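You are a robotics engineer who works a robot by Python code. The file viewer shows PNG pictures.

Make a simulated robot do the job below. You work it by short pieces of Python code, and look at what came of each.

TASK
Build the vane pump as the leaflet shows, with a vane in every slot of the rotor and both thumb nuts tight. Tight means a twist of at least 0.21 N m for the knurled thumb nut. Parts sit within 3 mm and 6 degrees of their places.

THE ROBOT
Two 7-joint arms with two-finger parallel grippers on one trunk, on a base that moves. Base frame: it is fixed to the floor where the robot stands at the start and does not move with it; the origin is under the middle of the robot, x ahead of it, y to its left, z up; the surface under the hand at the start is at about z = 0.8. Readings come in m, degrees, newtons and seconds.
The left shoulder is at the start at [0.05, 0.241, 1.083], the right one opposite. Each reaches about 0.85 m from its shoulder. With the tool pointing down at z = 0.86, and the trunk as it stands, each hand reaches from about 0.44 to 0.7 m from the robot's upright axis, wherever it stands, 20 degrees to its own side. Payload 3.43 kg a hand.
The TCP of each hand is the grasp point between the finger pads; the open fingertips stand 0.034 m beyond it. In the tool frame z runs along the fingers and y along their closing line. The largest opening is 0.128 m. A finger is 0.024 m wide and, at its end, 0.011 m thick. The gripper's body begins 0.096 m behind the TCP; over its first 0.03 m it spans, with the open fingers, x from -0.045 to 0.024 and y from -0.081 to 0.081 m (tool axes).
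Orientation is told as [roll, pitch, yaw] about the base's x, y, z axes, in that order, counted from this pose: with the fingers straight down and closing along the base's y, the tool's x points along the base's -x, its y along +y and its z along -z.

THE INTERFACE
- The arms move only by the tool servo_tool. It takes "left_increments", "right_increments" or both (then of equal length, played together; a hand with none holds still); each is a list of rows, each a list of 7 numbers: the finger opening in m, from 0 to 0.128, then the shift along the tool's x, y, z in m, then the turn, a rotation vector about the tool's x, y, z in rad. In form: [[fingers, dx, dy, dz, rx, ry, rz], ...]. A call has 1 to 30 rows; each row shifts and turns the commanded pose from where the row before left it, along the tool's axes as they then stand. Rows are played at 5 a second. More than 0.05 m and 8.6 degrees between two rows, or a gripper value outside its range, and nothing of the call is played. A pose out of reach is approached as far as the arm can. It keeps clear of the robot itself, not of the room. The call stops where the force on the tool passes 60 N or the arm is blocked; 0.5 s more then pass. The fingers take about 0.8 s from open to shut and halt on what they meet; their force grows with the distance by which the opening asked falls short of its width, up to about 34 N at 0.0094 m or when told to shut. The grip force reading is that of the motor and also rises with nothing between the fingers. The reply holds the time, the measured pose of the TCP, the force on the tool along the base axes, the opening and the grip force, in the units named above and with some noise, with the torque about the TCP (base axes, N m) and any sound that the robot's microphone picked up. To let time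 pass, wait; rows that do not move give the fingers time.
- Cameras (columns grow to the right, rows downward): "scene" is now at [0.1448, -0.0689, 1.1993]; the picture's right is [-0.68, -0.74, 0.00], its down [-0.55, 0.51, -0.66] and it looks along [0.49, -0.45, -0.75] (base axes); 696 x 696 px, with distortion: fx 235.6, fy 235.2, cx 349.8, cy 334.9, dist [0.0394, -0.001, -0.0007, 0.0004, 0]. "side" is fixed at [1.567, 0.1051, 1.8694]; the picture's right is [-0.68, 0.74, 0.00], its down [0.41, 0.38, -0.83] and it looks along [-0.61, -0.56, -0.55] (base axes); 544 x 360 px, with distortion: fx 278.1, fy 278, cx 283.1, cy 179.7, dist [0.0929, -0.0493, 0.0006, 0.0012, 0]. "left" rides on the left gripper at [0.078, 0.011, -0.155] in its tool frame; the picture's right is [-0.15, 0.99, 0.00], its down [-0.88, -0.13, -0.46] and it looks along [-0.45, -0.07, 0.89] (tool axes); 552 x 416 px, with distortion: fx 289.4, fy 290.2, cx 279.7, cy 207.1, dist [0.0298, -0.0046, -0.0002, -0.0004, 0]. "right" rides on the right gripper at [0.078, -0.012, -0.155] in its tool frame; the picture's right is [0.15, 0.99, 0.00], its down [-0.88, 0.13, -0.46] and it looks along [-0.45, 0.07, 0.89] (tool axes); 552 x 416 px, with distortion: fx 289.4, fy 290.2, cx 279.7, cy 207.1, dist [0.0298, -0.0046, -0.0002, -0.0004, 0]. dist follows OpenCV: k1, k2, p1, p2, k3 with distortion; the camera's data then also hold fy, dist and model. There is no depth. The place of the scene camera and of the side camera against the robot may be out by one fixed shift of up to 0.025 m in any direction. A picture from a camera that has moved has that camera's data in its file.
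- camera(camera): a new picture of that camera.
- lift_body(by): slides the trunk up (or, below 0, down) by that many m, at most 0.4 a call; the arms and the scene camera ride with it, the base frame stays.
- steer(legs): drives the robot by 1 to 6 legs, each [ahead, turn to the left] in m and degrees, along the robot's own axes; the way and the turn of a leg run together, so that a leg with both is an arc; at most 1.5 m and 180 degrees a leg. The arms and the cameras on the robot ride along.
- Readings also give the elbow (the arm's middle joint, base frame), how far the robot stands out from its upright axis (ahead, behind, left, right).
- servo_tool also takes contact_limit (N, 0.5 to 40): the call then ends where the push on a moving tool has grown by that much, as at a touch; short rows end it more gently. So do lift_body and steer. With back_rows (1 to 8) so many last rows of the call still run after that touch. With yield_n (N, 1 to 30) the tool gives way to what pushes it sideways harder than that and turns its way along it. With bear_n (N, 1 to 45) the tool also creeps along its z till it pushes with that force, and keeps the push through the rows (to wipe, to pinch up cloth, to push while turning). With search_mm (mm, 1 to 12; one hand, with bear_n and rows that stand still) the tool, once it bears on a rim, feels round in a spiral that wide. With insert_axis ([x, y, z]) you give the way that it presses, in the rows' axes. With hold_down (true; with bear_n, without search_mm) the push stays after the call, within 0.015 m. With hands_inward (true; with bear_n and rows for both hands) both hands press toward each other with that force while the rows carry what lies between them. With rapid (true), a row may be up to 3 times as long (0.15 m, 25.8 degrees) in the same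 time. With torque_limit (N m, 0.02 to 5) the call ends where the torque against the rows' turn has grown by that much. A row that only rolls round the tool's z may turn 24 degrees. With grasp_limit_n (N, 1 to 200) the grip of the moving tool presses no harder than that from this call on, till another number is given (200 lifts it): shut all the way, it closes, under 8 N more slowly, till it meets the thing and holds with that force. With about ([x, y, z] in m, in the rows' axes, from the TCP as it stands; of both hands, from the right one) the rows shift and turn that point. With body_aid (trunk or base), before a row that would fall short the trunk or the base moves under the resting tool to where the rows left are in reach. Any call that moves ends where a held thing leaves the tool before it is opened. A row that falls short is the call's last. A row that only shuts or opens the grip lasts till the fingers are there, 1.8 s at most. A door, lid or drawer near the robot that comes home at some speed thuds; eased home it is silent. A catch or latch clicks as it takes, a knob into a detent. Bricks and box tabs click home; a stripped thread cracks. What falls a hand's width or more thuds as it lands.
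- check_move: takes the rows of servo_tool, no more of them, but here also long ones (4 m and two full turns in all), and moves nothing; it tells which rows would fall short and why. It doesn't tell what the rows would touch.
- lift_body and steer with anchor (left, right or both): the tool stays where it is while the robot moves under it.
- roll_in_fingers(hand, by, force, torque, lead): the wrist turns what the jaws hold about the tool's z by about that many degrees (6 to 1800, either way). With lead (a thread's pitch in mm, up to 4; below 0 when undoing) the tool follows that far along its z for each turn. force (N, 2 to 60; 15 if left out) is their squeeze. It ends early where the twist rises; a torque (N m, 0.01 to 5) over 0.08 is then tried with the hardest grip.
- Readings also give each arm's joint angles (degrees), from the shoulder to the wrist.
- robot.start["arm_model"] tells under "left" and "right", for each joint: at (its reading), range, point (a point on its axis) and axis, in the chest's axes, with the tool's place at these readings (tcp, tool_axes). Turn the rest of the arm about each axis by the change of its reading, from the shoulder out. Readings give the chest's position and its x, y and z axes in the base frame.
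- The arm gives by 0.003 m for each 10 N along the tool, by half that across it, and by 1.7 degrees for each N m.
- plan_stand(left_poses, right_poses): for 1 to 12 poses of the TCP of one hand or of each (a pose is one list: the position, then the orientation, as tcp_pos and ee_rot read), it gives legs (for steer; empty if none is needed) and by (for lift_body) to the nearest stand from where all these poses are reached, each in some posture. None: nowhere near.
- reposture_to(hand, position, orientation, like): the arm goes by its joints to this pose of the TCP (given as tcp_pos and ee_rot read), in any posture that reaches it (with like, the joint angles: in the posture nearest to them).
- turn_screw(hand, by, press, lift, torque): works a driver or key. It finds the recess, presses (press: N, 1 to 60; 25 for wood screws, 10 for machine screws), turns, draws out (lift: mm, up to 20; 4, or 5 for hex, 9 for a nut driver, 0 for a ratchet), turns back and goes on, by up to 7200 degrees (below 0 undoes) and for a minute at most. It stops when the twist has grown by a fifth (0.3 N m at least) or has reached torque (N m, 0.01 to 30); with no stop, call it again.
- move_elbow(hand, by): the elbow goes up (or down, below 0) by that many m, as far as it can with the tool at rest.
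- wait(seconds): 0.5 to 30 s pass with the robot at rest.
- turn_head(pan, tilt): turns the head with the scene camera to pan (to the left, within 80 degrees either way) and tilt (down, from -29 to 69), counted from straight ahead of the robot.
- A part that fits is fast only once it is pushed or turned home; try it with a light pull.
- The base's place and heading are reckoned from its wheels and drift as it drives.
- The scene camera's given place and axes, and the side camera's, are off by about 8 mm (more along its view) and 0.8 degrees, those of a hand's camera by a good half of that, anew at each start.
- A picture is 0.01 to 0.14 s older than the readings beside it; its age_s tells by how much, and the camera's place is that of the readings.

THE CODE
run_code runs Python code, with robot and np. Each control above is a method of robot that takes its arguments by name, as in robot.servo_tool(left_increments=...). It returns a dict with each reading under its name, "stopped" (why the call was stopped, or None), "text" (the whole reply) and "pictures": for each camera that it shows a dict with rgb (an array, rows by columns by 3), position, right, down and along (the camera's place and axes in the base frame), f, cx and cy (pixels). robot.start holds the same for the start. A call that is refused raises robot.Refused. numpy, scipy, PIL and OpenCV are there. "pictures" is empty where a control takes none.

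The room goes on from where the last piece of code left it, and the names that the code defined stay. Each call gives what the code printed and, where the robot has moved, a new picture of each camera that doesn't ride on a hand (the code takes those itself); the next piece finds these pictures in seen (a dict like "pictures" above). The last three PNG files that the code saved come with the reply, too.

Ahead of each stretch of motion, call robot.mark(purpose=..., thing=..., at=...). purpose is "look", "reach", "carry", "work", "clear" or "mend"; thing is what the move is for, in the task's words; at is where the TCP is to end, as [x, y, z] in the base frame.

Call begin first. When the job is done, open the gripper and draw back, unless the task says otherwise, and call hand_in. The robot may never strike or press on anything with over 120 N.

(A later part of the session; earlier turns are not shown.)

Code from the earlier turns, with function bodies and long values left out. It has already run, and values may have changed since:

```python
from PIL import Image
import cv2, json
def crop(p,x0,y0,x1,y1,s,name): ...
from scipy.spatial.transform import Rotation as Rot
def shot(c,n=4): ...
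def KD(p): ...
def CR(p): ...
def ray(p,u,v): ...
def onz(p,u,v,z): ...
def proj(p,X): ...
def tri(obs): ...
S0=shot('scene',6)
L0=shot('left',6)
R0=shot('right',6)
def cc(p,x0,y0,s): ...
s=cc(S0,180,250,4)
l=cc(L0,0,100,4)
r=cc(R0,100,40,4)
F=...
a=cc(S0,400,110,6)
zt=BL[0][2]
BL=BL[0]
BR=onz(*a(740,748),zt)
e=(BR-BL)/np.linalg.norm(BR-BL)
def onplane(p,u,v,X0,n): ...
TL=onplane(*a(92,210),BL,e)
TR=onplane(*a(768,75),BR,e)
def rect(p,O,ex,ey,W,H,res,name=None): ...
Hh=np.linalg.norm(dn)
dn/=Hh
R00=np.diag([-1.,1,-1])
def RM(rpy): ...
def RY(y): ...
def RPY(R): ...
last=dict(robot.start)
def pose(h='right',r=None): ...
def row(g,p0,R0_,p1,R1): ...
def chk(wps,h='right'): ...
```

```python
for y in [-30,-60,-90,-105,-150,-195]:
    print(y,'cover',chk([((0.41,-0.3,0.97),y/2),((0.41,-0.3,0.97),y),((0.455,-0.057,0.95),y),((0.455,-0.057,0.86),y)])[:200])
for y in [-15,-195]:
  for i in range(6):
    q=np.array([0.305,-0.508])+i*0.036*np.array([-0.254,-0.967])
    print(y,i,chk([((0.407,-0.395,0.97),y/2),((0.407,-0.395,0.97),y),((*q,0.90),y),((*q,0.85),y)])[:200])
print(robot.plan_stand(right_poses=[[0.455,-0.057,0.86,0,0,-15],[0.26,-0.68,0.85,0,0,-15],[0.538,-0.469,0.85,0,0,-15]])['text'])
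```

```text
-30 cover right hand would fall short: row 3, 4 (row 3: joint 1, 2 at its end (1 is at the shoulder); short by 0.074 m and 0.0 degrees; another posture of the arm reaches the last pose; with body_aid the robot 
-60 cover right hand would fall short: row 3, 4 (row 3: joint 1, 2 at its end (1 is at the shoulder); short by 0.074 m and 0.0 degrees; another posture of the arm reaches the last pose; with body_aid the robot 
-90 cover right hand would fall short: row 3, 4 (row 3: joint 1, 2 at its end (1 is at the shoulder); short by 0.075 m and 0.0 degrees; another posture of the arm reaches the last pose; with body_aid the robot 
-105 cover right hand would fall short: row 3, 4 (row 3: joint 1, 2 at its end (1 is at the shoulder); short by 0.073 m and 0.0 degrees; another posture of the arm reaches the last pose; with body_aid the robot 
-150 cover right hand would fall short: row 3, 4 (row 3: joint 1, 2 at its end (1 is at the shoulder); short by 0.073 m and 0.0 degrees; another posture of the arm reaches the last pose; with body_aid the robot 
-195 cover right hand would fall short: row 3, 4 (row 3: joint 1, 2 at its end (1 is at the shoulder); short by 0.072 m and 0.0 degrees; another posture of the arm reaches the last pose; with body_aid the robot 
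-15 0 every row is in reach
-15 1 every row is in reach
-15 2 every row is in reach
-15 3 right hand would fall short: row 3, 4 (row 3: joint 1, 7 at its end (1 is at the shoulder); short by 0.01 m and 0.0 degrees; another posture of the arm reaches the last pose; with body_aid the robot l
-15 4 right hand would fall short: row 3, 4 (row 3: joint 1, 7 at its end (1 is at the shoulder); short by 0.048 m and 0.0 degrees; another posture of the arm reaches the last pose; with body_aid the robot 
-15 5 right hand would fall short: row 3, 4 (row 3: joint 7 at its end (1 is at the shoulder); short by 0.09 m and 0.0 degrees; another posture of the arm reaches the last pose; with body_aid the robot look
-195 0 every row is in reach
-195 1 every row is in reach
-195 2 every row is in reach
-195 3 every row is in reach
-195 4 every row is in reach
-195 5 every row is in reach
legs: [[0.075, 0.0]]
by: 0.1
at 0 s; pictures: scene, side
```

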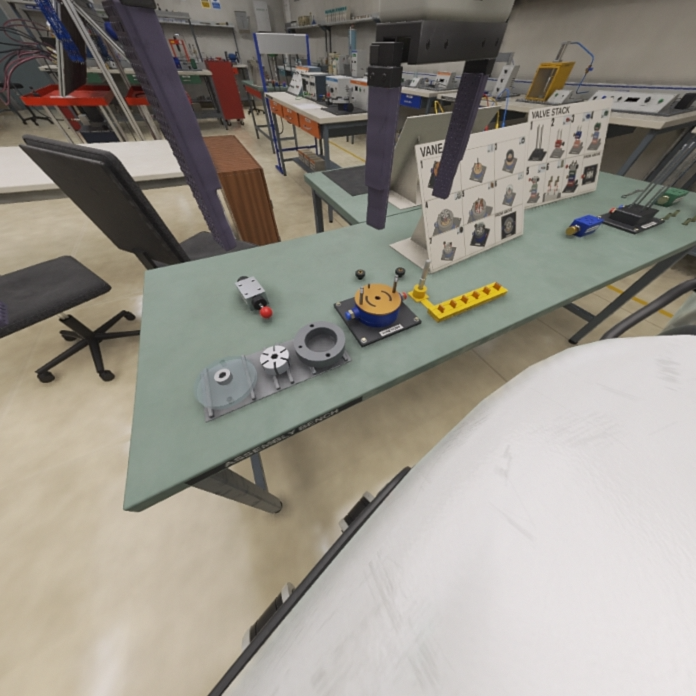

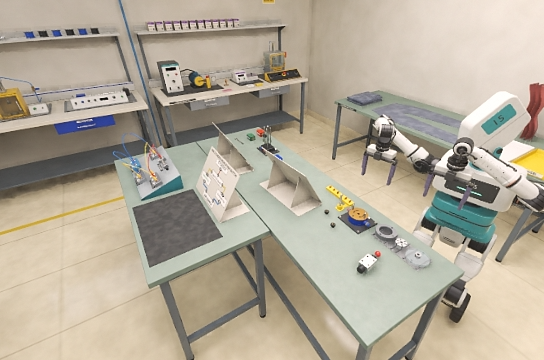

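```python
from scipy.optimize import least_squares
AM=robot.start['arm_model']
def fk(h,q,chest=np.array([-0.0009,0.0013,1.082]),full=False):
    m=AM[h];R=np.eye(3);t=np.zeros(3);pts=[]
    for i in range(7):
        a=np.array(m['axis'][i]);a=a/np.linalg.norm(a);c=np.array(m['point'][i])
        pts.append(R@c+t+chest)
        Ri=Rot.from_rotvec(a*np.radians(q[i]-m['at'][i])).as_matrix()
        t=t+R@(c-Ri@c);R=R@Ri
    p=R@np.array(m['tcp'])+t+chest;Rt=R@np.array(m['tool_axes']).T
    return (p,Rt,pts) if full else (p,Rt)
def ik(h,p,R,q0,chest=np.array([-0.0009,0.0013,1.082]),w=2e-5):
    rg=np.array(AM[h]['range'])
    def f(q):
        a,B=fk(h,q,chest);return np.r_[a-p,0.3*Rot.from_matrix(B@R.T).as_rotvec(),w*(q-q0)]
    s_=least_squares(f,np.clip(q0,rg[:,0]+3.1,rg[:,1]-3.1),bounds=(rg[:,0]+3,rg[:,1]-3),max_nfev=60)
    return s_.x,np.linalg.norm(s_.fun[:6])
rng=np.random.default_rng(0);rg=np.array(AM['right']['range'])
sols=[]
for i in range(40):
    q,e_=ik('right',np.array([0.407,-0.395,0.92]),RY(-45),rng.uniform(rg[:,0],rg[:,1]),w=1e-6)
    if e_<1e-3: sols.append(np.r_[q,fk('right',q,full=True)[2][3]])
for q in sorted(sols,key=lambda x:x[0]): print(np.round(q[:7]),q[7:])
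```

```text
[-62. 106.  71. 107.  99. -95.  76.] [ 0.1419 -0.5333  1.124 ]
[ -33.  113.   34.  107.  -72.   83. -107.] [ 0.1351 -0.5205  1.1837]
[-21. 128.  11. 107. 122. -69.  66.] [ 0.1368 -0.4827  1.2547]
[  65.   70.  -45.  107.  -92.  112. -103.] [ 0.1611 -0.5272  1.0443]
[  65.   70.  -45.  107.   88. -112.   77.] [ 0.161  -0.5272  1.0443]
[  65.   70.  -45.  107.   88. -112.   77.] [ 0.161  -0.5272  1.0443]
[  65.   70.  -45.  107.   88. -112.   77.] [ 0.161  -0.5272  1.0443]
[  68.   71.  -49.  107.  -91.  111. -103.] [ 0.1591 -0.5287  1.0508]
[  68.   71.  -49.  107.  -91.  111. -103.] [ 0.1589 -0.5288  1.0512]
[  68.   71.  -50.  107.   89. -110.   77.] [ 0.1588 -0.5289  1.0514]
[  79.   74.  -63.  107.   92. -106.   77.] [ 0.1534 -0.5322  1.0704]
[  79.   74.  -63.  107.   92. -106.   77.] [ 0.1534 -0.5323  1.0706]
[  84.   74.  -70.  107.   93. -105.   77.] [ 0.1513 -0.5332  1.0789]
[  92.   75.  -78.  107.   94. -103.   77.] [ 0.1489 -0.534   1.0888]
[ 126.   73. -119.  107.  101.  -93.   76.] [ 0.14   -0.532   1.1361]
[132. -20. 126. 107.  54.  65. 159.] [ 0.2781 -0.149   1.2713]
[ 132.  -20.  126.  107. -126.  -65.  -21.] [ 0.2781 -0.149   1.2714]
[ 132.   72. -127.  107.  103.  -91.   75.] [ 0.1384 -0.5301  1.1474]
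[ 136.  -17.  131.  107. -131.  -61.  -17.] [ 0.2674 -0.1647  1.2899]
[ 137.  -16.  132.  107. -132.  -60.  -16.] [ 0.2658 -0.1672  1.2925]
[139. -14. 135. 107.  45.  58. 166.] [ 0.2598 -0.1768  1.3014]
[140. -13. 136. 107.  43.  57. 167.] [ 0.2566 -0.1821  1.306 ]
[141. -12. 138. 107.  41.  56. 169.] [ 0.2524 -0.1892  1.3115]
[ 141.   70. -138.  107.  106.  -87.   74.] [ 0.1363 -0.5257  1.1669]
[ 142.  -11.  139.  107. -141.  -55.  -10.] [ 0.2504 -0.1926  1.3139]
at 0 s; pictures: none, as the robot has not moved
```

```python
from scipy.spatial.transform import Slerp
CMD={h:[*pose(h),0.128] for h in ['left','right']}
LOG=[]
def show(r,h='right'):
    print('t',r['t'],'stop',r['stopped'],'| pos',r[h+'_tcp_pos'],'rot',r[h+'_ee_rot'],'F',r[h+'_ft_force'],'T',r[h+'_torque'],'gap',r[h+'_finger_gap'],'grip',r[h+'_grip_force'],'q',r[h+'_joint angles'],'chest',r['chest position'])
    ex={k:v for k,v in r.items() if k not in robot.start}
    if ex: print(ex)
def toR(y): return RY(y) if np.isscalar(y) else (np.array(y) if np.ndim(y)==2 else RM(y))
def path(h,wps,v=0.04,w=8.3,blend=0.03,ease=2.0):
    # wps: (pos, orientation, gap); rounded corners, eased ends
    p0,R0_,g0=CMD[h]
    Ps=[p0]+[np.array(x[0],float) for x in wps];Rs=[R0_]+[toR(x[1]) for x in wps];Gs=[g0]+[x[2] for x in wps]
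    n=len(wps);sl=Slerp(range(n+1),Rot.from_matrix(Rs))
    u=np.linspace(0,n,400*n+1);X=np.array([np.interp(u,range(n+1),[p[k] for p in Ps]) for k in range(3)]).T
    for i in range(1,n):
        a=min(.5,blend/max(np.linalg.norm(Ps[i]-Ps[i-1]),1e-6));b=min(.5,blend/max(np.linalg.norm(Ps[i+1]-Ps[i]),1e-6))
        m=(u>i-a)&(u<i+b);t=np.where(u[m]<i,.5*(u[m]-(i-a))/a,.5+.5*(u[m]-i)/b)[:,None]
        X[m]=(1-t)**2*(Ps[i]+a*(Ps[i-1]-Ps[i]))+2*t*(1-t)*Ps[i]+t*t*(Ps[i]+b*(Ps[i+1]-Ps[i]))
    RR=sl(u);da=np.degrees((RR[:-1].inv()*RR[1:]).magnitude());dl=np.linalg.norm(np.diff(X,axis=0),axis=1)
    vv=np.array([x[3] if len(x)>3 else v for x in wps])[np.minimum(u[:-1].astype(int),n-1)]
    c=np.r_[0,np.cumsum(np.maximum(dl/vv,da/w)+1e-9)];T=c[-1]
    e=min(ease,np.sqrt(ease*T));N=max(1,int(np.ceil(T+e)));tt=np.linspace(0,N,50*N+1)
    sp=np.minimum(1,np.minimum(tt,N-tt)/e+1e-9);cs=np.cumsum(sp);cs=cs/cs[-1]*T
    us=np.interp(cs[50::50],c,u);us[-1]=n
    return [(np.array([np.interp(x,u,X[:,k]) for k in range(3)]),sl(x).as_matrix(),float(np.interp(x,range(n+1),Gs))) for x in us]
def mkrows(h,ps):
    p,R,g=CMD[h];rows=[]
    for q,R1,g in ps: rows.append(row(g,p,R,q,R1));p,R=q,R1
    return rows
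def play(ps,h='right',ps2=None,quiet=False,**kw):
    global last
    a={h+'_increments':mkrows(h,ps)}
    if ps2: a['left_increments']=mkrows('left',ps2)
    r=robot.servo_tool(**a,**kw);last=r;LOG.append({k:v for k,v in r.items() if k!='pictures'})
    CMD[h]=list(ps[-1])
    if ps2: CMD['left']=list(ps2[-1])
    if not quiet:
        show(r,h);p,R=pose(h);print('  err mm',(p-CMD[h][0])*1e3,'deg',np.degrees(Rot.from_matrix(R@CMD[h][1].T).as_rotvec()).round(2),len(ps),'rows')
    if r['stopped'] or 'bear_n' in kw or 'yield_n' in kw: CMD[h][:2]=pose(h)
    return r
def go(wps,h='right',v=0.04,blend=0.03,**kw): return play(path(h,wps,v=v,blend=blend),h,**kw)
def hshot(n=5):
    p=shot('right',n);p['tcp'],p['R']=pose('right');p['gap']=last['right_finger_gap'];p['q']=last['right_joint angles'];p['chest']=last['chest position'];return p
R0['tcp'],R0['R']=pose('right');R0['gap']=0.128
robot.mark(purpose='reach',thing='shaft',at=[0.383,-0.531,0.91])
r=go([((0.383,-0.531,0.975),-60,0.04)])
R1=hshot();print(R1['position'],R1['R'].T@(R1['position']-R1['tcp']),R0['R'].T@(R0['position']-R0['tcp']))
crop(R1,0,0,552,416,2.5,'a.png')
```

```text
t 2.4 stop None | pos [0.3825, -0.5333, 0.9757] rot [-0.2, 0.1, -60.3] F [0.6, 0.6, -0.7] T [-0.02, 0.01, 0.01] gap 0.0397 grip 0.0 q [-8.0, 109.2, 12.3, 89.6, -71.0, 94.1, -116.1] chest [-0.0008, 0.0014, 1.082]
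{"right joints allow a turn about the tool's z of": [310.0, -50.0]}
  err mm [-0.5 -2.3  0.7] deg [-0.01  0.22 -0.3 ] 10 rows
[ 0.3343 -0.4688  1.1306] [ 0.0802 -0.0105 -0.1547] [ 0.0787 -0.0104 -0.1564]
at 2 s; pictures: scene, side, a.png
```

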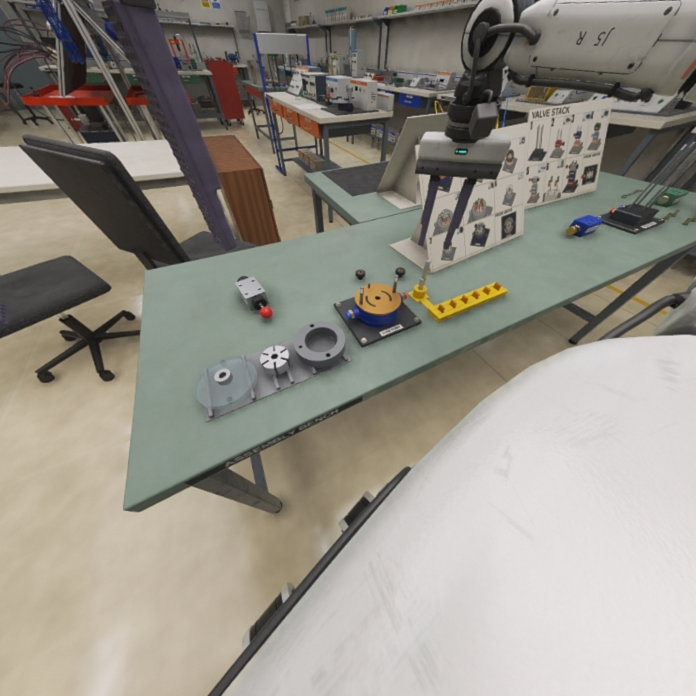

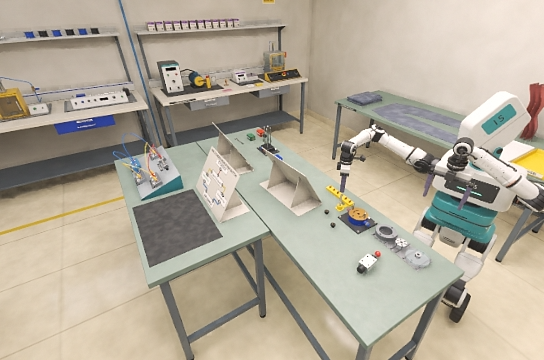

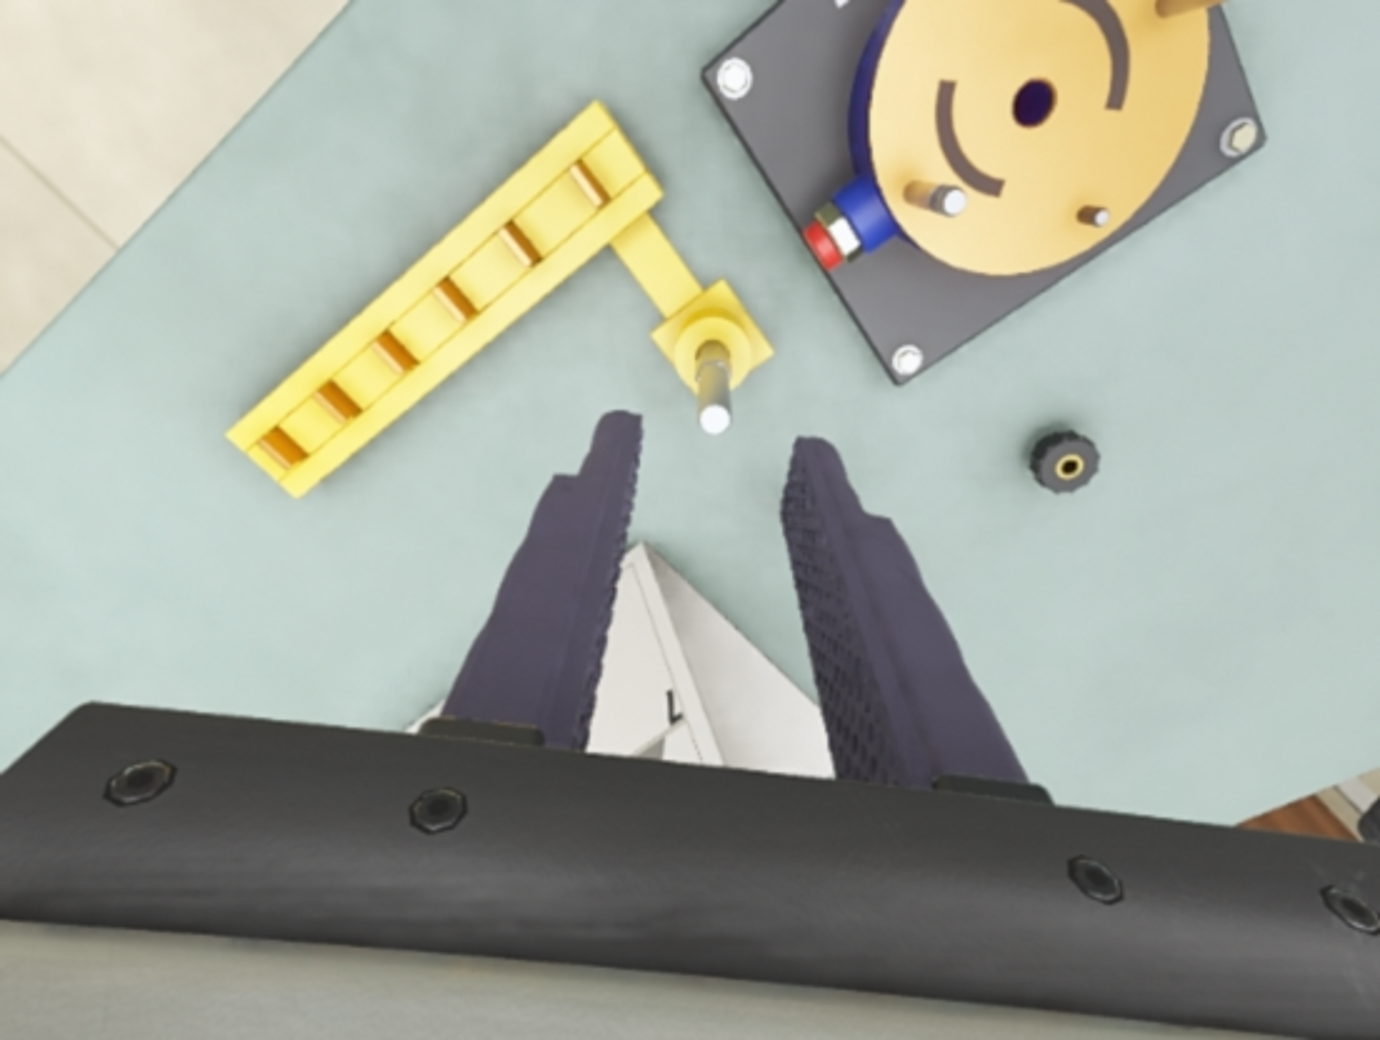

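```python
from PIL import ImageDraw
def mont(items,name,half=10,sc=10,cols=6):
    W=2*half*sc;rows=(len(items)+cols-1)//cols;M=Image.new('RGB',(W*cols,W*rows));d=ImageDraw.Draw(M)
    for i,(lab,(p,u,v)) in enumerate(items):
        g=(np.arange(W)+.5)/sc-half;gx,gy=np.meshgrid(g+u,g+v)
        im=cv2.remap(p['rgb'],gx.astype(np.float32),gy.astype(np.float32),cv2.INTER_CUBIC)
        x,y=(i%cols)*W,(i//cols)*W;M.paste(Image.fromarray(im),(x,y))
        c=W/2;d.line([x+c-12,y+c,x+c+12,y+c],fill=(255,0,0));d.line([x+c,y+c-12,x+c,y+c+12],fill=(255,0,0));d.text((x+3,y+3),lab,fill=(255,0,255));d.rectangle([x,y,x+W,y+W],outline=(0,0,0))
    M.save(name)
s=cc(S0,180,250,4);l=cc(L0,0,100,4);r0=cc(R0,100,40,4);r1=cc(R1,0,0,2.5)
for k,o in {'bore':r1(1034,102),'studR_top':r1(953,201),'pin_top':r1(1101,216),'nutR':r1(1069,466),'shafttop':r1(714,418),'b2':r1(734,77),'b3':r1(1240,137)}.items(): F[k].append(o)
F['b4']=[r0(415,538),r1(907,360)]
F['rackA']=[r0(416,87),r1(596,101)];F['rackB']=[r0(382,206),r1(663,195)]
c6=cc(R0,10,0,6)
F['rackC']=[c6(65,76),r1(297,498)];F['sqA']=[c6(1043,853),r1(773,352)];F['sqB']=[c6(922,643),r1(651,335)];F['sqC']=[c6(1082,706),r1(723,281)]
F['leaf']=[c6(582,820),r1(643,542)]
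use=['bore','studR_top','studL_top','pin_top','nutL','nutR','shafttop','b1','b2','b3','b4','ringh1','ringh2','ringpin','rotor','cover','rackA','rackB','rackC','sqA','sqB','sqC','leaf']
for n_,p in dict(S0=S0,L0=L0,R0=R0,R1=R1).items(): p['name']=n_
it=[(k+' '+o[0]['name'],o) for k in use for o in F[k]]
mont(it[:30],'a.png');mont(it[30:],'b.png',cols=7)
crop(R1,230,105,350,225,9,'c.png')
```

```text
at 2 s; pictures: a.png, b.png, c.png
```

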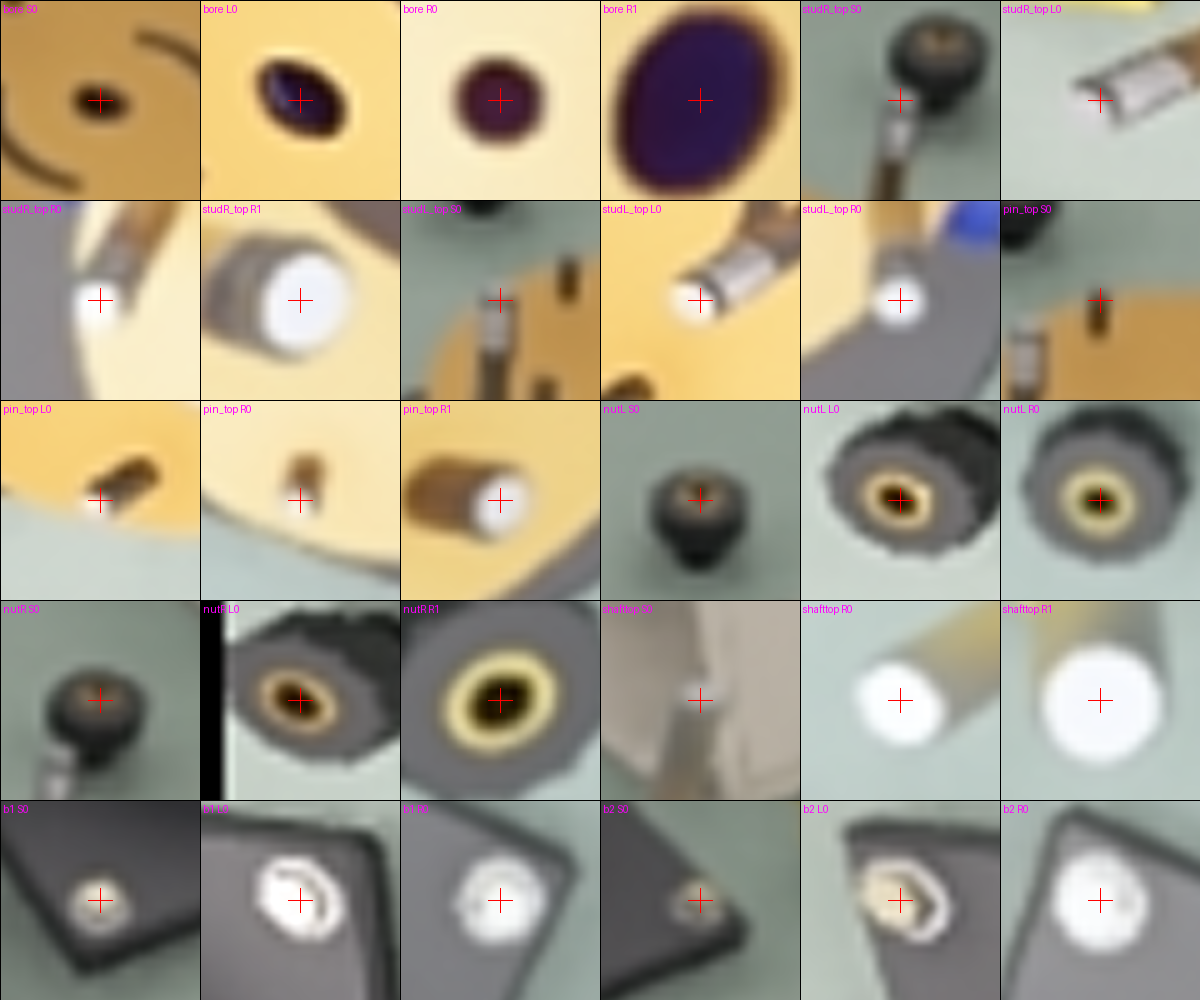

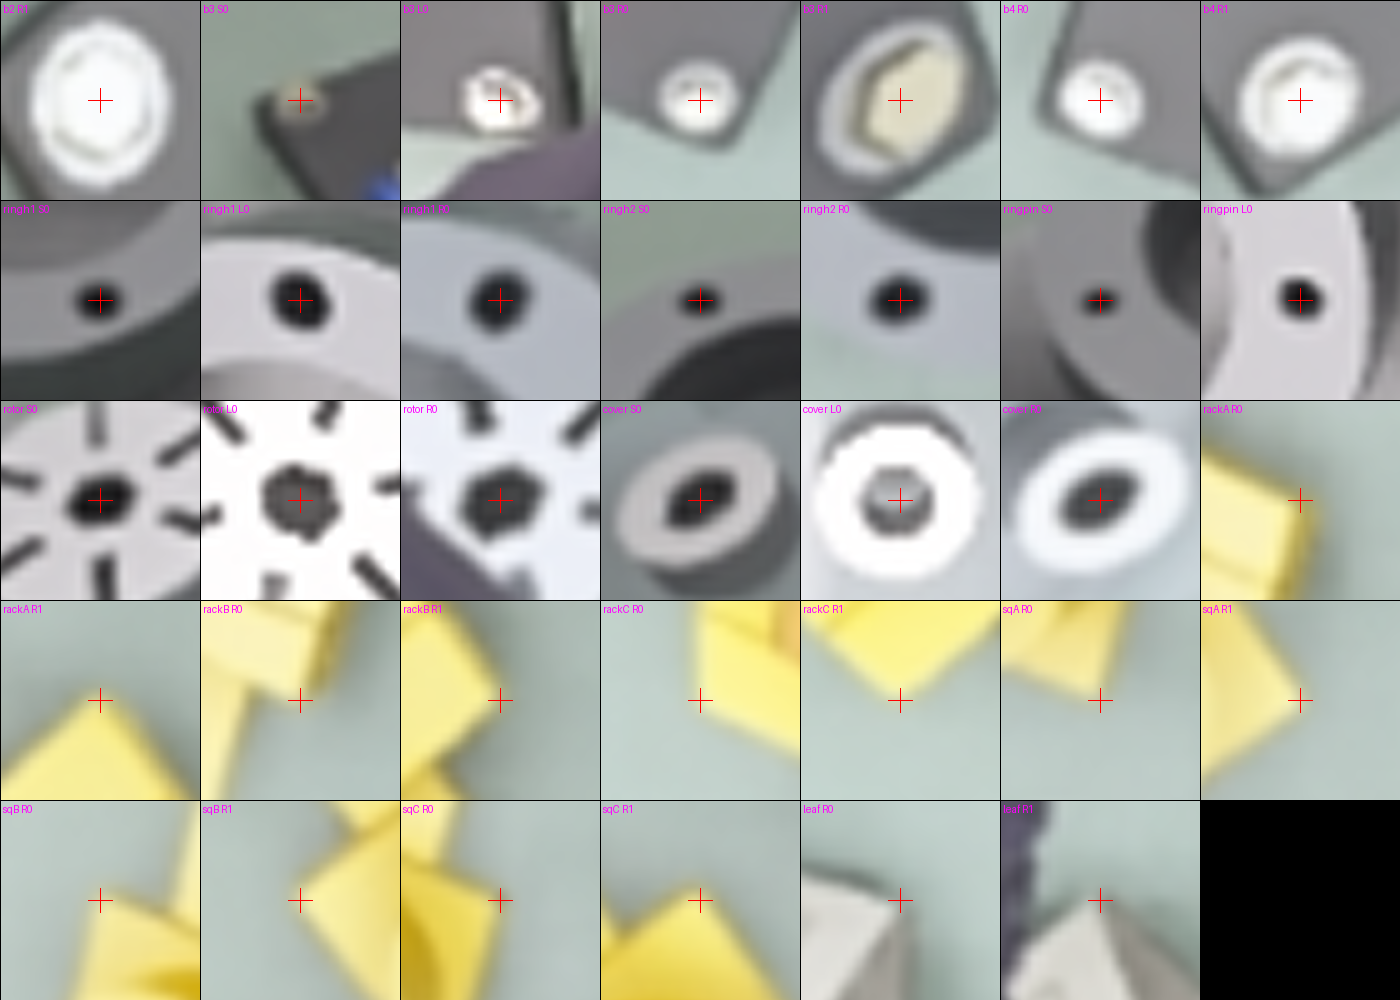

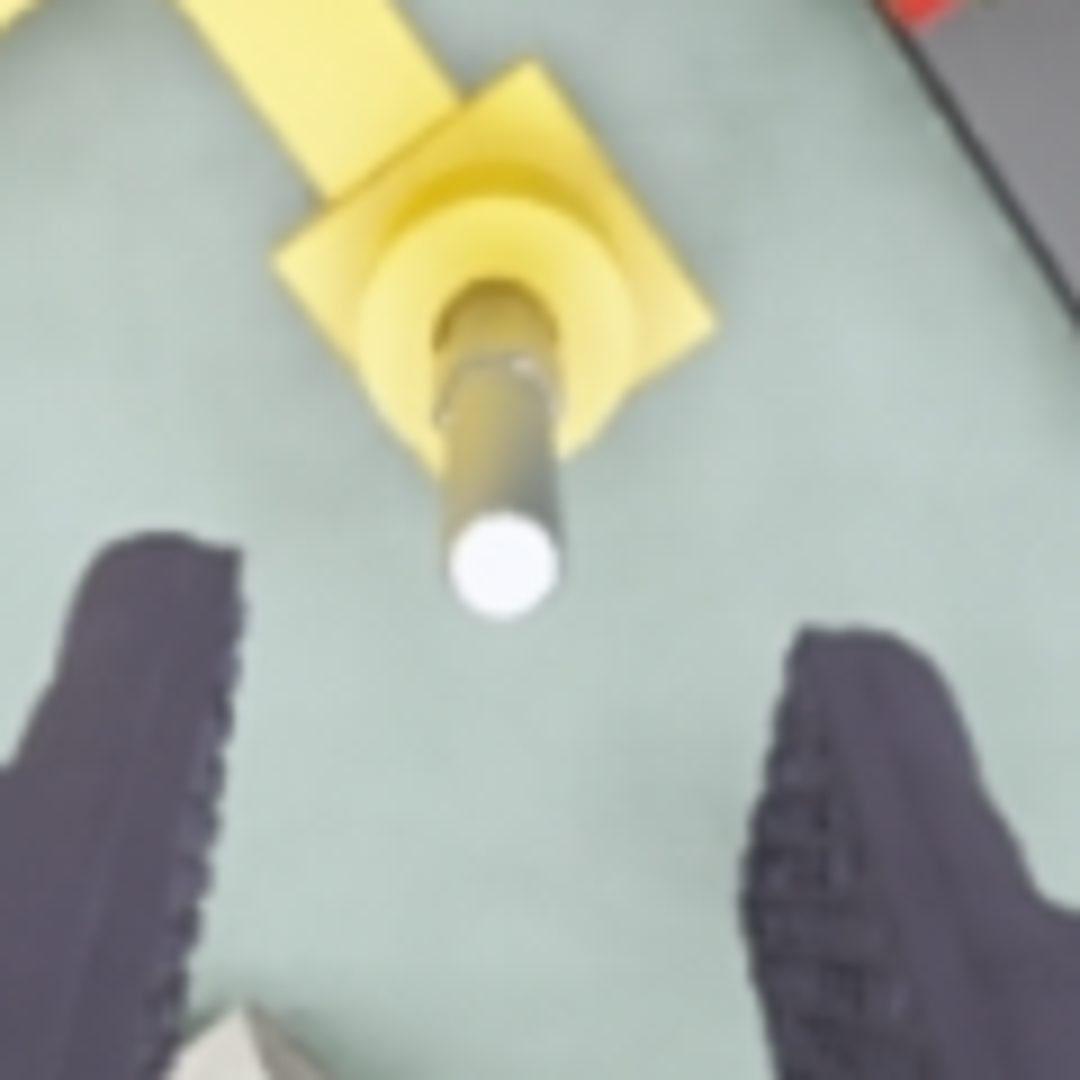

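```python
print(R0['R'].T@CR(R0));print(R1['R'].T@CR(R1))
Mn_R=Rot.from_matrix([R0['R'].T@CR(R0),R1['R'].T@CR(R1)]).mean().as_matrix();Mn_t=np.array([0.078,-0.012,-0.155])
def tool_of(p):
    q=p.get('raw',p);R=CR(q)@Mn_R.T;return q['position']-R@Mn_t,R
def adj(k,name,du,dv):
    F[k]=[(o[0],o[1]+du,o[2]+dv) if o[0]['name']==name else o for o in F[k]]
for a_ in [('bore','S0',0,.3),('bore','L0',.1,-.1),('bore','R0',-.1,.1),('bore','R1',-.1,0),('studR_top','L0',-.6,.3),('studR_top','R0',-.3,.3),('studR_top','R1',.4,.1),('studL_top','L0',-.4,0),('pin_top','R1',0,.2),('nutL','R0',-.2,0),('nutL','L0',-.2,0),('nutR','L0',-.3,0),('nutR','S0',-.2,-.1),('nutL','S0',0,-.2),('shafttop','R0',0,.3),('shafttop','R1',.1,.3),('shafttop','S0',0,-.4),('cover','L0',-.3,.1),('cover','S0',-.1,0)]: adj(*a_)
c9=cc(R1,230,105,9);c2=cc(R0,0,0,2)
FG=[('f',-1,c9(242,549)),('f',1,c9(800,626)),('b',1,c9(740,895)),('f',-1,r0(357,466)),('f',1,r0(1126,573)),('b',-1,r0(359,595)),('b',1,r0(1091,692))]
mont([(k+str(sg),o) for k,sg,o in FG],'a.png')
def pr(K,D,Xc):
    x=Xc[...,0]/Xc[...,2];y=Xc[...,1]/Xc[...,2];r2=x*x+y*y;k=1+D[0]*r2+D[1]*r2*r2
    return np.stack([(x*k+2*D[2]*x*y+D[3]*(r2+2*x*x))*K[0,0]+K[0,2],(y*k+D[2]*(r2+2*y*y)+2*D[3]*x*y)*K[1,1]+K[1,2]],-1)
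def rv(v): return Rot.from_rotvec(v).as_matrix()
SIG={k:0.6 for k in ['b1','b2','b3','b4','rackA','rackB','rackC','sqA','sqB','sqC','leaf']}
def BA(use,pn=0.0003,an=0.04,verbose=True):
    global Mt_R,Mt_t,PT,VC
    V={}
    for k in use:
        for o in F[k]: V[o[0]['name']]=o[0]
    vn=list(V);X0=np.array([tri(F[k])[0] for k in use]);TO={n:(tool_of(V[n]) if n[0]=='R' else (V[n]['position'],CR(V[n]))) for n in vn};KDs={n:KD(V[n]) for n in vn}
    def un(x):
        Rm=rv(x[3:6]*1e-3)@Mn_R;tm=Mn_t+x[:3]*1e-3;C={}
        for i,n in enumerate(vn):
            d=x[11+6*i:17+6*i]*1e-3;p,R=TO[n];R=rv(d[3:])@R;p=p+d[:3]
            C[n]=(p+R@tm,R@Rm) if n[0]=='R' else (p,R)
        return Rm,tm,C,X0+x[11+6*len(vn):].reshape(-1,3)*1e-3
    def f(x,det=False):
        Rm,tm,C,X=un(x);res=[];lab=[]
        for k,Xk in zip(use,X):
            for p,u,v in F[k]:
                c,R=C[p['name']];e=pr(*KDs[p['name']],(Xk-c)@R)-[u,v];res.append(e/SIG.get(k,0.25));lab.append((k,p['name'],e))
        for k,sg,(p,u,v) in FG:
            Xt=np.array([0.012+x[6]*1e-3 if k=='f' else -0.012-x[6]*1e-3+x[7]*1e-3,sg*(p['gap']/2+x[8]*1e-3),0.034+x[9]*1e-3])
            e=pr(*KD(p),(Xt-tm)@Rm)-[u,v];res.append(e/(0.5 if k=='f' else np.array([0.5,1.5])));lab.append((k,sg,e))
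        if det: return lab
        res+=[x[:3]/4,x[3:6]/8,x[6:11]/np.array([2,1,1,.7,1])]
        for i,n in enumerate(vn):
            d=x[11+6*i:17+6*i];res+=[d[:3]/(pn*1e3),d[3:]/(an*17.45)] if n[0]=='R' else [d[:3]/10,d[3:]/14]
        return np.concatenate(res)
    so=least_squares(f,np.zeros(11+6*len(vn)+3*len(use)),loss='soft_l1',f_scale=2)
    Mt_R,Mt_t,VC,X=un(so.x);PT=dict(zip(use,X));sd=np.sqrt(np.diag(np.linalg.inv(so.jac.T@so.jac)))
    print('cost',so.cost,len(so.fun)-len(so.x),'mount',so.x[:11].round(2),'sd',sd[:6].round(2))
    for i,n in enumerate(vn): print(n,so.x[11+6*i:17+6*i].round(2))
    if verbose:
        for i,k in enumerate(use): print(k,PT[k],sd[11+6*len(vn)+3*i:][:3].round(2))
    print([(a,b,e.round(2)) for a,b,e in f(so.x,True) if np.linalg.norm(e)>0.6])
BA(use)
for p in [R0,R1]: print(tool_of(p)[0],RPY(tool_of(p)[1]),p['tcp'],RPY(p['R']))
```

```text
[[ 0.1476 -0.8805 -0.4506]
 [ 0.989   0.1329  0.0642]
 [ 0.0034 -0.4551  0.8904]]
[[ 0.1477 -0.8804 -0.4506]
 [ 0.989   0.1328  0.0649]
 [ 0.0027 -0.4553  0.8903]]
cost 507.0637057465273 73 mount [-0.39 -1.83  4.83  1.93 -6.48  3.72 -0.57  0.05  1.19 -0.05 -0.  ] sd [0.84 0.66 1.22 2.7  2.46 2.71]
S0 [-2.84  2.93  9.35 -6.1  11.47  8.73]
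L0 [ 3.86 15.25  6.42 -8.92 12.56 -6.24]
R0 [ 0.08 -0.05  0.01 -0.1  -0.14  0.44]
R1 [-0.08  0.04 -0.03  0.08  0.01 -0.36]
bore [ 0.4085 -0.398   0.8572] [0.91 0.61 2.23]
studR_top [ 0.3969 -0.4392  0.9026] [0.81 0.52 2.12]
studL_top [ 0.4206 -0.3564  0.9005] [1.08 0.63 2.25]
pin_top [ 0.4478 -0.4087  0.8679] [1.07 0.65 2.21]
nutL [ 0.5406 -0.4717  0.8258] [1.71 1.15 2.88]
nutR [ 0.4697 -0.471   0.9257] [1.25 0.71 2.07]
shafttop [ 0.3813 -0.5281  0.9117] [0.79 0.89 2.55]
b1 [ 0.3645 -0.3136  0.8138] [1.16 1.07 3.03]
b2 [ 0.3274 -0.4482  0.818 ] [0.72 0.67 2.7 ]
b3 [ 0.4901 -0.3477  0.8138] [1.51 0.97 2.6 ]
b4 [ 0.4517 -0.4822  0.8171] [2.72 1.05 6.58]
ringh1 [ 0.3714 -0.2212  0.8351] [1.2  1.19 2.76]
ringh2 [ 0.4551 -0.2438  0.8359] [1.59 1.13 2.83]
ringpin [ 0.4243 -0.1924  0.8353] [1.66 1.51 3.23]
rotor [ 0.4384 -0.142   0.8338] [1.69 1.66 2.99]
cover [ 0.4635 -0.0511  0.8346] [2.12 2.34 3.3 ]
rackA [ 0.2922 -0.4854  0.8134] [0.69 0.75 4.35]
rackB [ 0.3305 -0.495   0.819 ] [0.71 0.92 5.13]
rackC [ 0.2726 -0.7075  0.816 ] [0.92 3.63 5.04]
sqA [ 0.4069 -0.5162  0.8065] [2.13 1.66 7.74]
sqB [ 0.3592 -0.5427  0.8108] [1.15 2.   7.13]
sqC [ 0.3707 -0.5073  0.801 ] [1.26 1.27 6.63]
leaf [ 0.4183 -0.6327  0.8023] [ 5.47  9.52 18.46]
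[('studR_top', 'S0', array([0.29, 0.73])), ('nutR', 'S0', array([-17.08, -21.37])), ('nutR', 'L0', array([ 0.  , 22.78])), ('b2', 'S0', array([-0.61, -0.17])), ('b2', 'L0', array([0.29, 0.79])), ('b2', 'R1', array([-0.54, -0.43])), ('f', 1, array([0.64, 0.16])), ('b', -1, array([-0.08, -0.66]))]
[ 0.3472 -0.3696  1.1006] [ 0.0806  0.0029 -0.1049] [ 0.3479 -0.3712  1.0992] [ 0.1  0.  -0.1]
[ 0.3828 -0.5306  0.9754] [ -0.1805   0.0971 -60.2951] [ 0.3825 -0.5333  0.9757] [ -0.2   0.1 -60.3]
at 2 s; pictures: a.png
```

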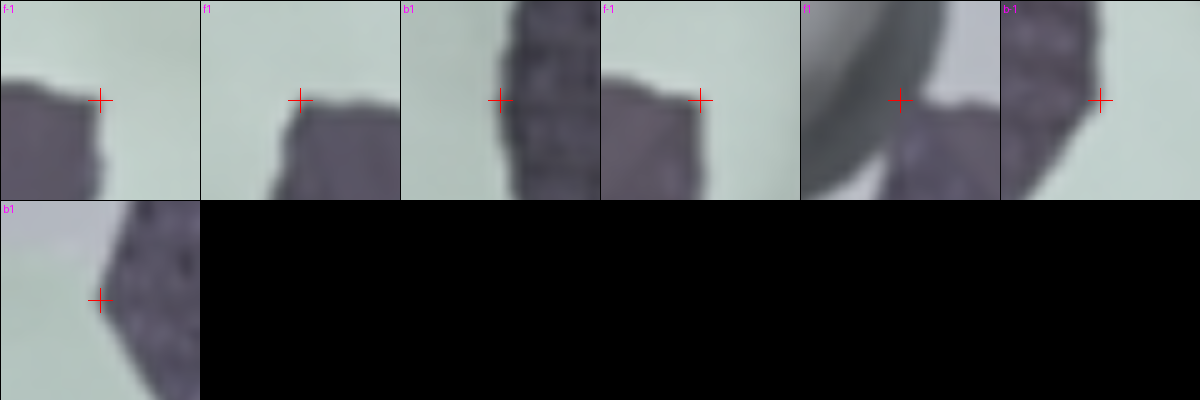

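```python
F['nutL'].append(F['nutR'].pop())
FG[4]=('f',1,r0(1131,573))
BA(use)
def cal(p,vc=True):
    q=dict(p);q['raw']=p.get('raw',p)
    if vc and p.get('name') in VC: c,R=VC[p['name']]
    else:
        t,Rt=tool_of(p);c,R=t+Rt@Mt_t,Rt@Mt_R
    q['position']=c;q['right'],q['down'],q['along']=R.T;return q
def top(p,c,z,half,res,name=None):
    # picture from above: up = +x, left = +y
    return rect(p,[c[0]+half,c[1]+half,z],[0,-1,0],[-1,0,0],2*half,2*half,res,name)
def zof(p,u,v,xy):
    o,d=ray(p,u,v);t=((np.array(xy)[:2]-o[:2])@d[:2])/(d[:2]@d[:2]);return o+t*d
sh=PT['shafttop'];c16=cc(cal(S0),405,252,16)
for X in [(368,143),(283,430),(250,577)]: print(zof(*c16(*X),sh))
c9=cc(cal(R1),230,105,9)
for X in [(504,566),(499,405),(496,335)]: print(zof(*c9(*X),sh))
print(np.linalg.norm(onz(*c9(450,566),sh[2])-onz(*c9(558,566),sh[2])),np.linalg.norm(onz(*c9(443,540),sh[2]-.005)-onz(*c9(565,540),sh[2]-.005)))
top(cal(R1),sh,0.857,0.015,0.00004,'a.png');top(cal(R0),sh,0.857,0.015,0.00004,'b.png')
top(cal(L0),PT['rotor'],PT['rotor'][2],0.16,0.0003,'c.png');
```

```text
cost 13.867806140184893 73 mount [-1.   -2.26  5.8  -0.32 -5.35  4.21 -0.55 -0.08  1.04 -0.12  0.  ] sd [0.82 0.56 1.17 2.25 2.4  2.62]
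S0 [-1.22 -1.78  4.61  3.64  5.32  5.83]
L0 [ 2.38  9.24  1.21 -1.6   6.26 -4.56]
R0 [ 0.02  0.02 -0.03  0.02 -0.06  0.09]
R1 [-0.03 -0.02  0.02  0.01  0.01 -0.06]
bore [ 0.4095 -0.3976  0.8538] [0.89 0.54 2.15]
studR_top [ 0.3981 -0.4391  0.8982] [0.79 0.48 2.03]
studL_top [ 0.421  -0.356   0.8979] [1.06 0.58 2.19]
pin_top [ 0.4491 -0.4084  0.8646] [1.05 0.58 2.12]
nutL [ 0.5418 -0.4718  0.8214] [1.58 0.9  2.51]
nutR [ 0.4725 -0.5606  0.8225] [1.77 3.2  3.52]
shafttop [ 0.3831 -0.5302  0.9043] [0.76 0.86 2.38]
b1 [ 0.3653 -0.3128  0.812 ] [1.15 1.   2.97]
b2 [ 0.3282 -0.448   0.8127] [0.69 0.62 2.59]
b3 [ 0.491  -0.3473  0.8117] [1.48 0.87 2.52]
b4 [ 0.4538 -0.4826  0.8114] [2.7  1.04 6.55]
ringh1 [ 0.3717 -0.221   0.8353] [1.16 1.1  2.67]
ringh2 [ 0.4549 -0.2437  0.8359] [1.54 1.04 2.72]
ringpin [ 0.4242 -0.1927  0.8358] [1.62 1.41 3.13]
rotor [ 0.4378 -0.1429  0.8355] [1.64 1.55 2.85]
cover [ 0.4623 -0.0534  0.8376] [2.02 2.19 3.08]
rackA [ 0.2922 -0.4856  0.8088] [0.69 0.74 4.29]
rackB [ 0.3309 -0.4955  0.8137] [0.71 0.92 5.06]
rackC [ 0.2726 -0.7084  0.8128] [0.91 3.62 5.03]
sqA [ 0.4088 -0.5174  0.799 ] [2.12 1.67 7.69]
sqB [ 0.3602 -0.5443  0.8035] [1.15 2.03 7.15]
sqC [ 0.3718 -0.5081  0.7944] [1.26 1.28 6.6 ]
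leaf [ 0.4227 -0.6401  0.7863] [ 5.6  9.8 18.9]
[]
[ 0.3831 -0.5302  0.9042]
[ 0.3835 -0.53    0.8551]
[ 0.3824 -0.5306  0.8276]
[ 0.3832 -0.5302  0.9049]
[ 0.3833 -0.5301  0.8545]
[ 0.3832 -0.5302  0.826 ]
0.009604319226118211 0.011041462030337342
at 2 s; pictures: a.png, b.png, c.png
```

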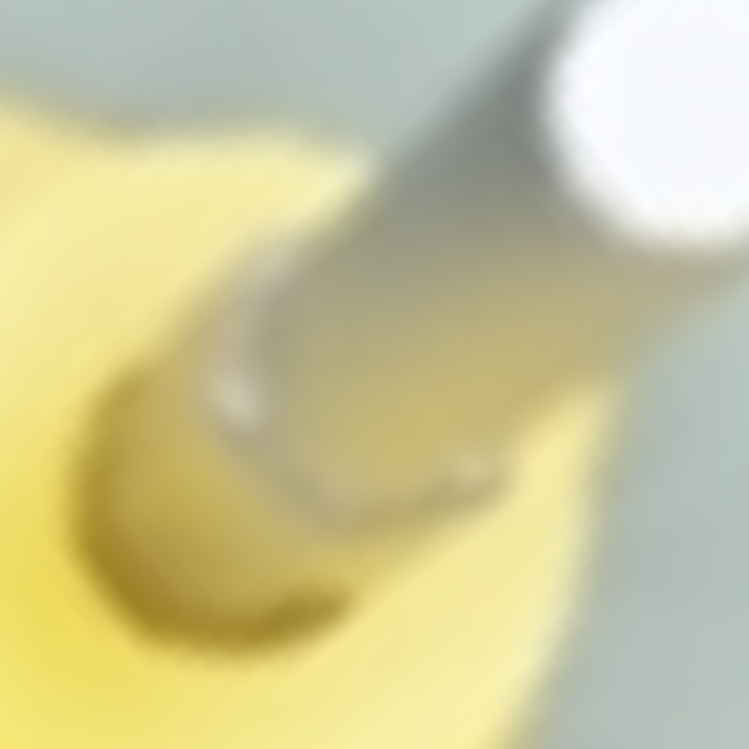

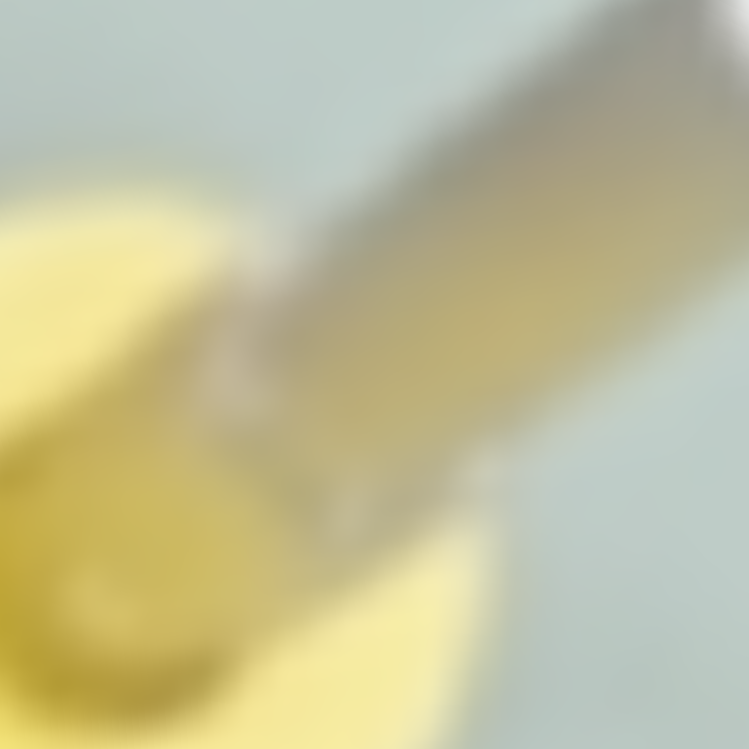

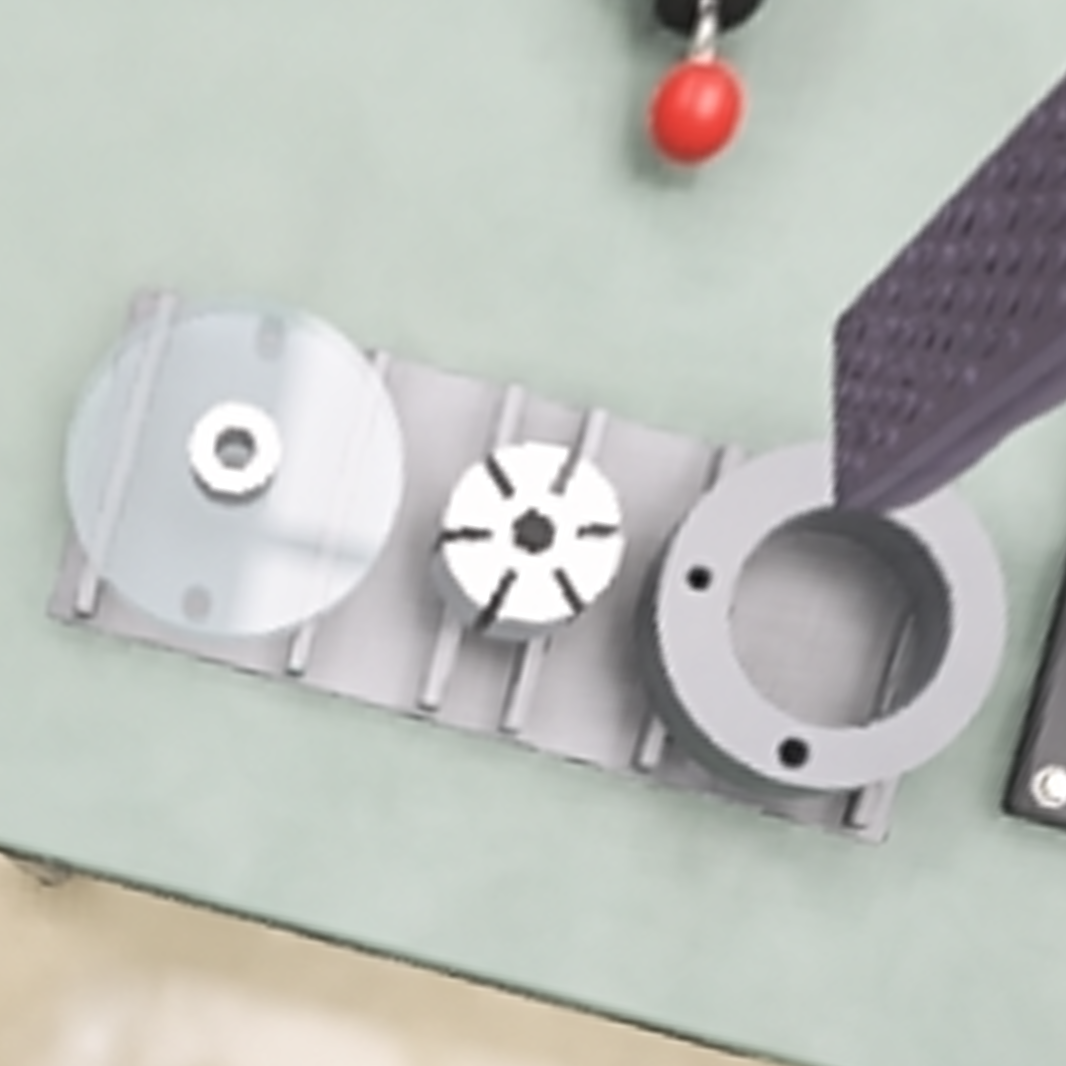

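```python
def now():
    p=robot.camera(camera='right')['pictures']['right'];t,R=tool_of(p)
    print('  tool',t,RPY(R).round(2),'minus cmd mm',((t-CMD['right'][0])*1e3).round(2),'deg',np.degrees(Rot.from_matrix(R@CMD['right'][1].T).as_rotvec()).round(2));return t,R
def hold(ps,g,n=1):
    p,R,_=ps[-1] if ps else CMD['right'];return ps+[(p,R,g)]*n
ps=path('right',[((0.3832,-0.5304,0.910),-60,0.024)],v=0.025)
r=play(hold(ps,0.0,1));now()
R2=hshot();R2['name']='R2'
crop(R2,0,0,552,416,2.5,'a.png')
```

```text
t 4.4 stop None | pos [0.382, -0.5328, 0.9112] rot [0.2, 0.2, -60.1] F [0.3, 0.4, 0.7] T [0.0, 0.03, 0.03] gap 0.0099 grip 33.5 q [-9.4, 103.6, 8.1, 93.8, -76.5, 87.6, -114.2] chest [-0.0009, 0.0013, 1.082]
{"right joints allow a turn about the tool's z of": [310.0, -50.0]}
  err mm [-1.2 -2.4  1.2] deg [ 0.27 -0.07 -0.1 ] 6 rows
  tool [ 0.384  -0.5304  0.9101] [  0.18   0.17 -60.23] minus cmd mm [ 0.84 -0.    0.11] deg [ 0.24 -0.07 -0.23]
at 4 s; pictures: scene, side, a.png
```

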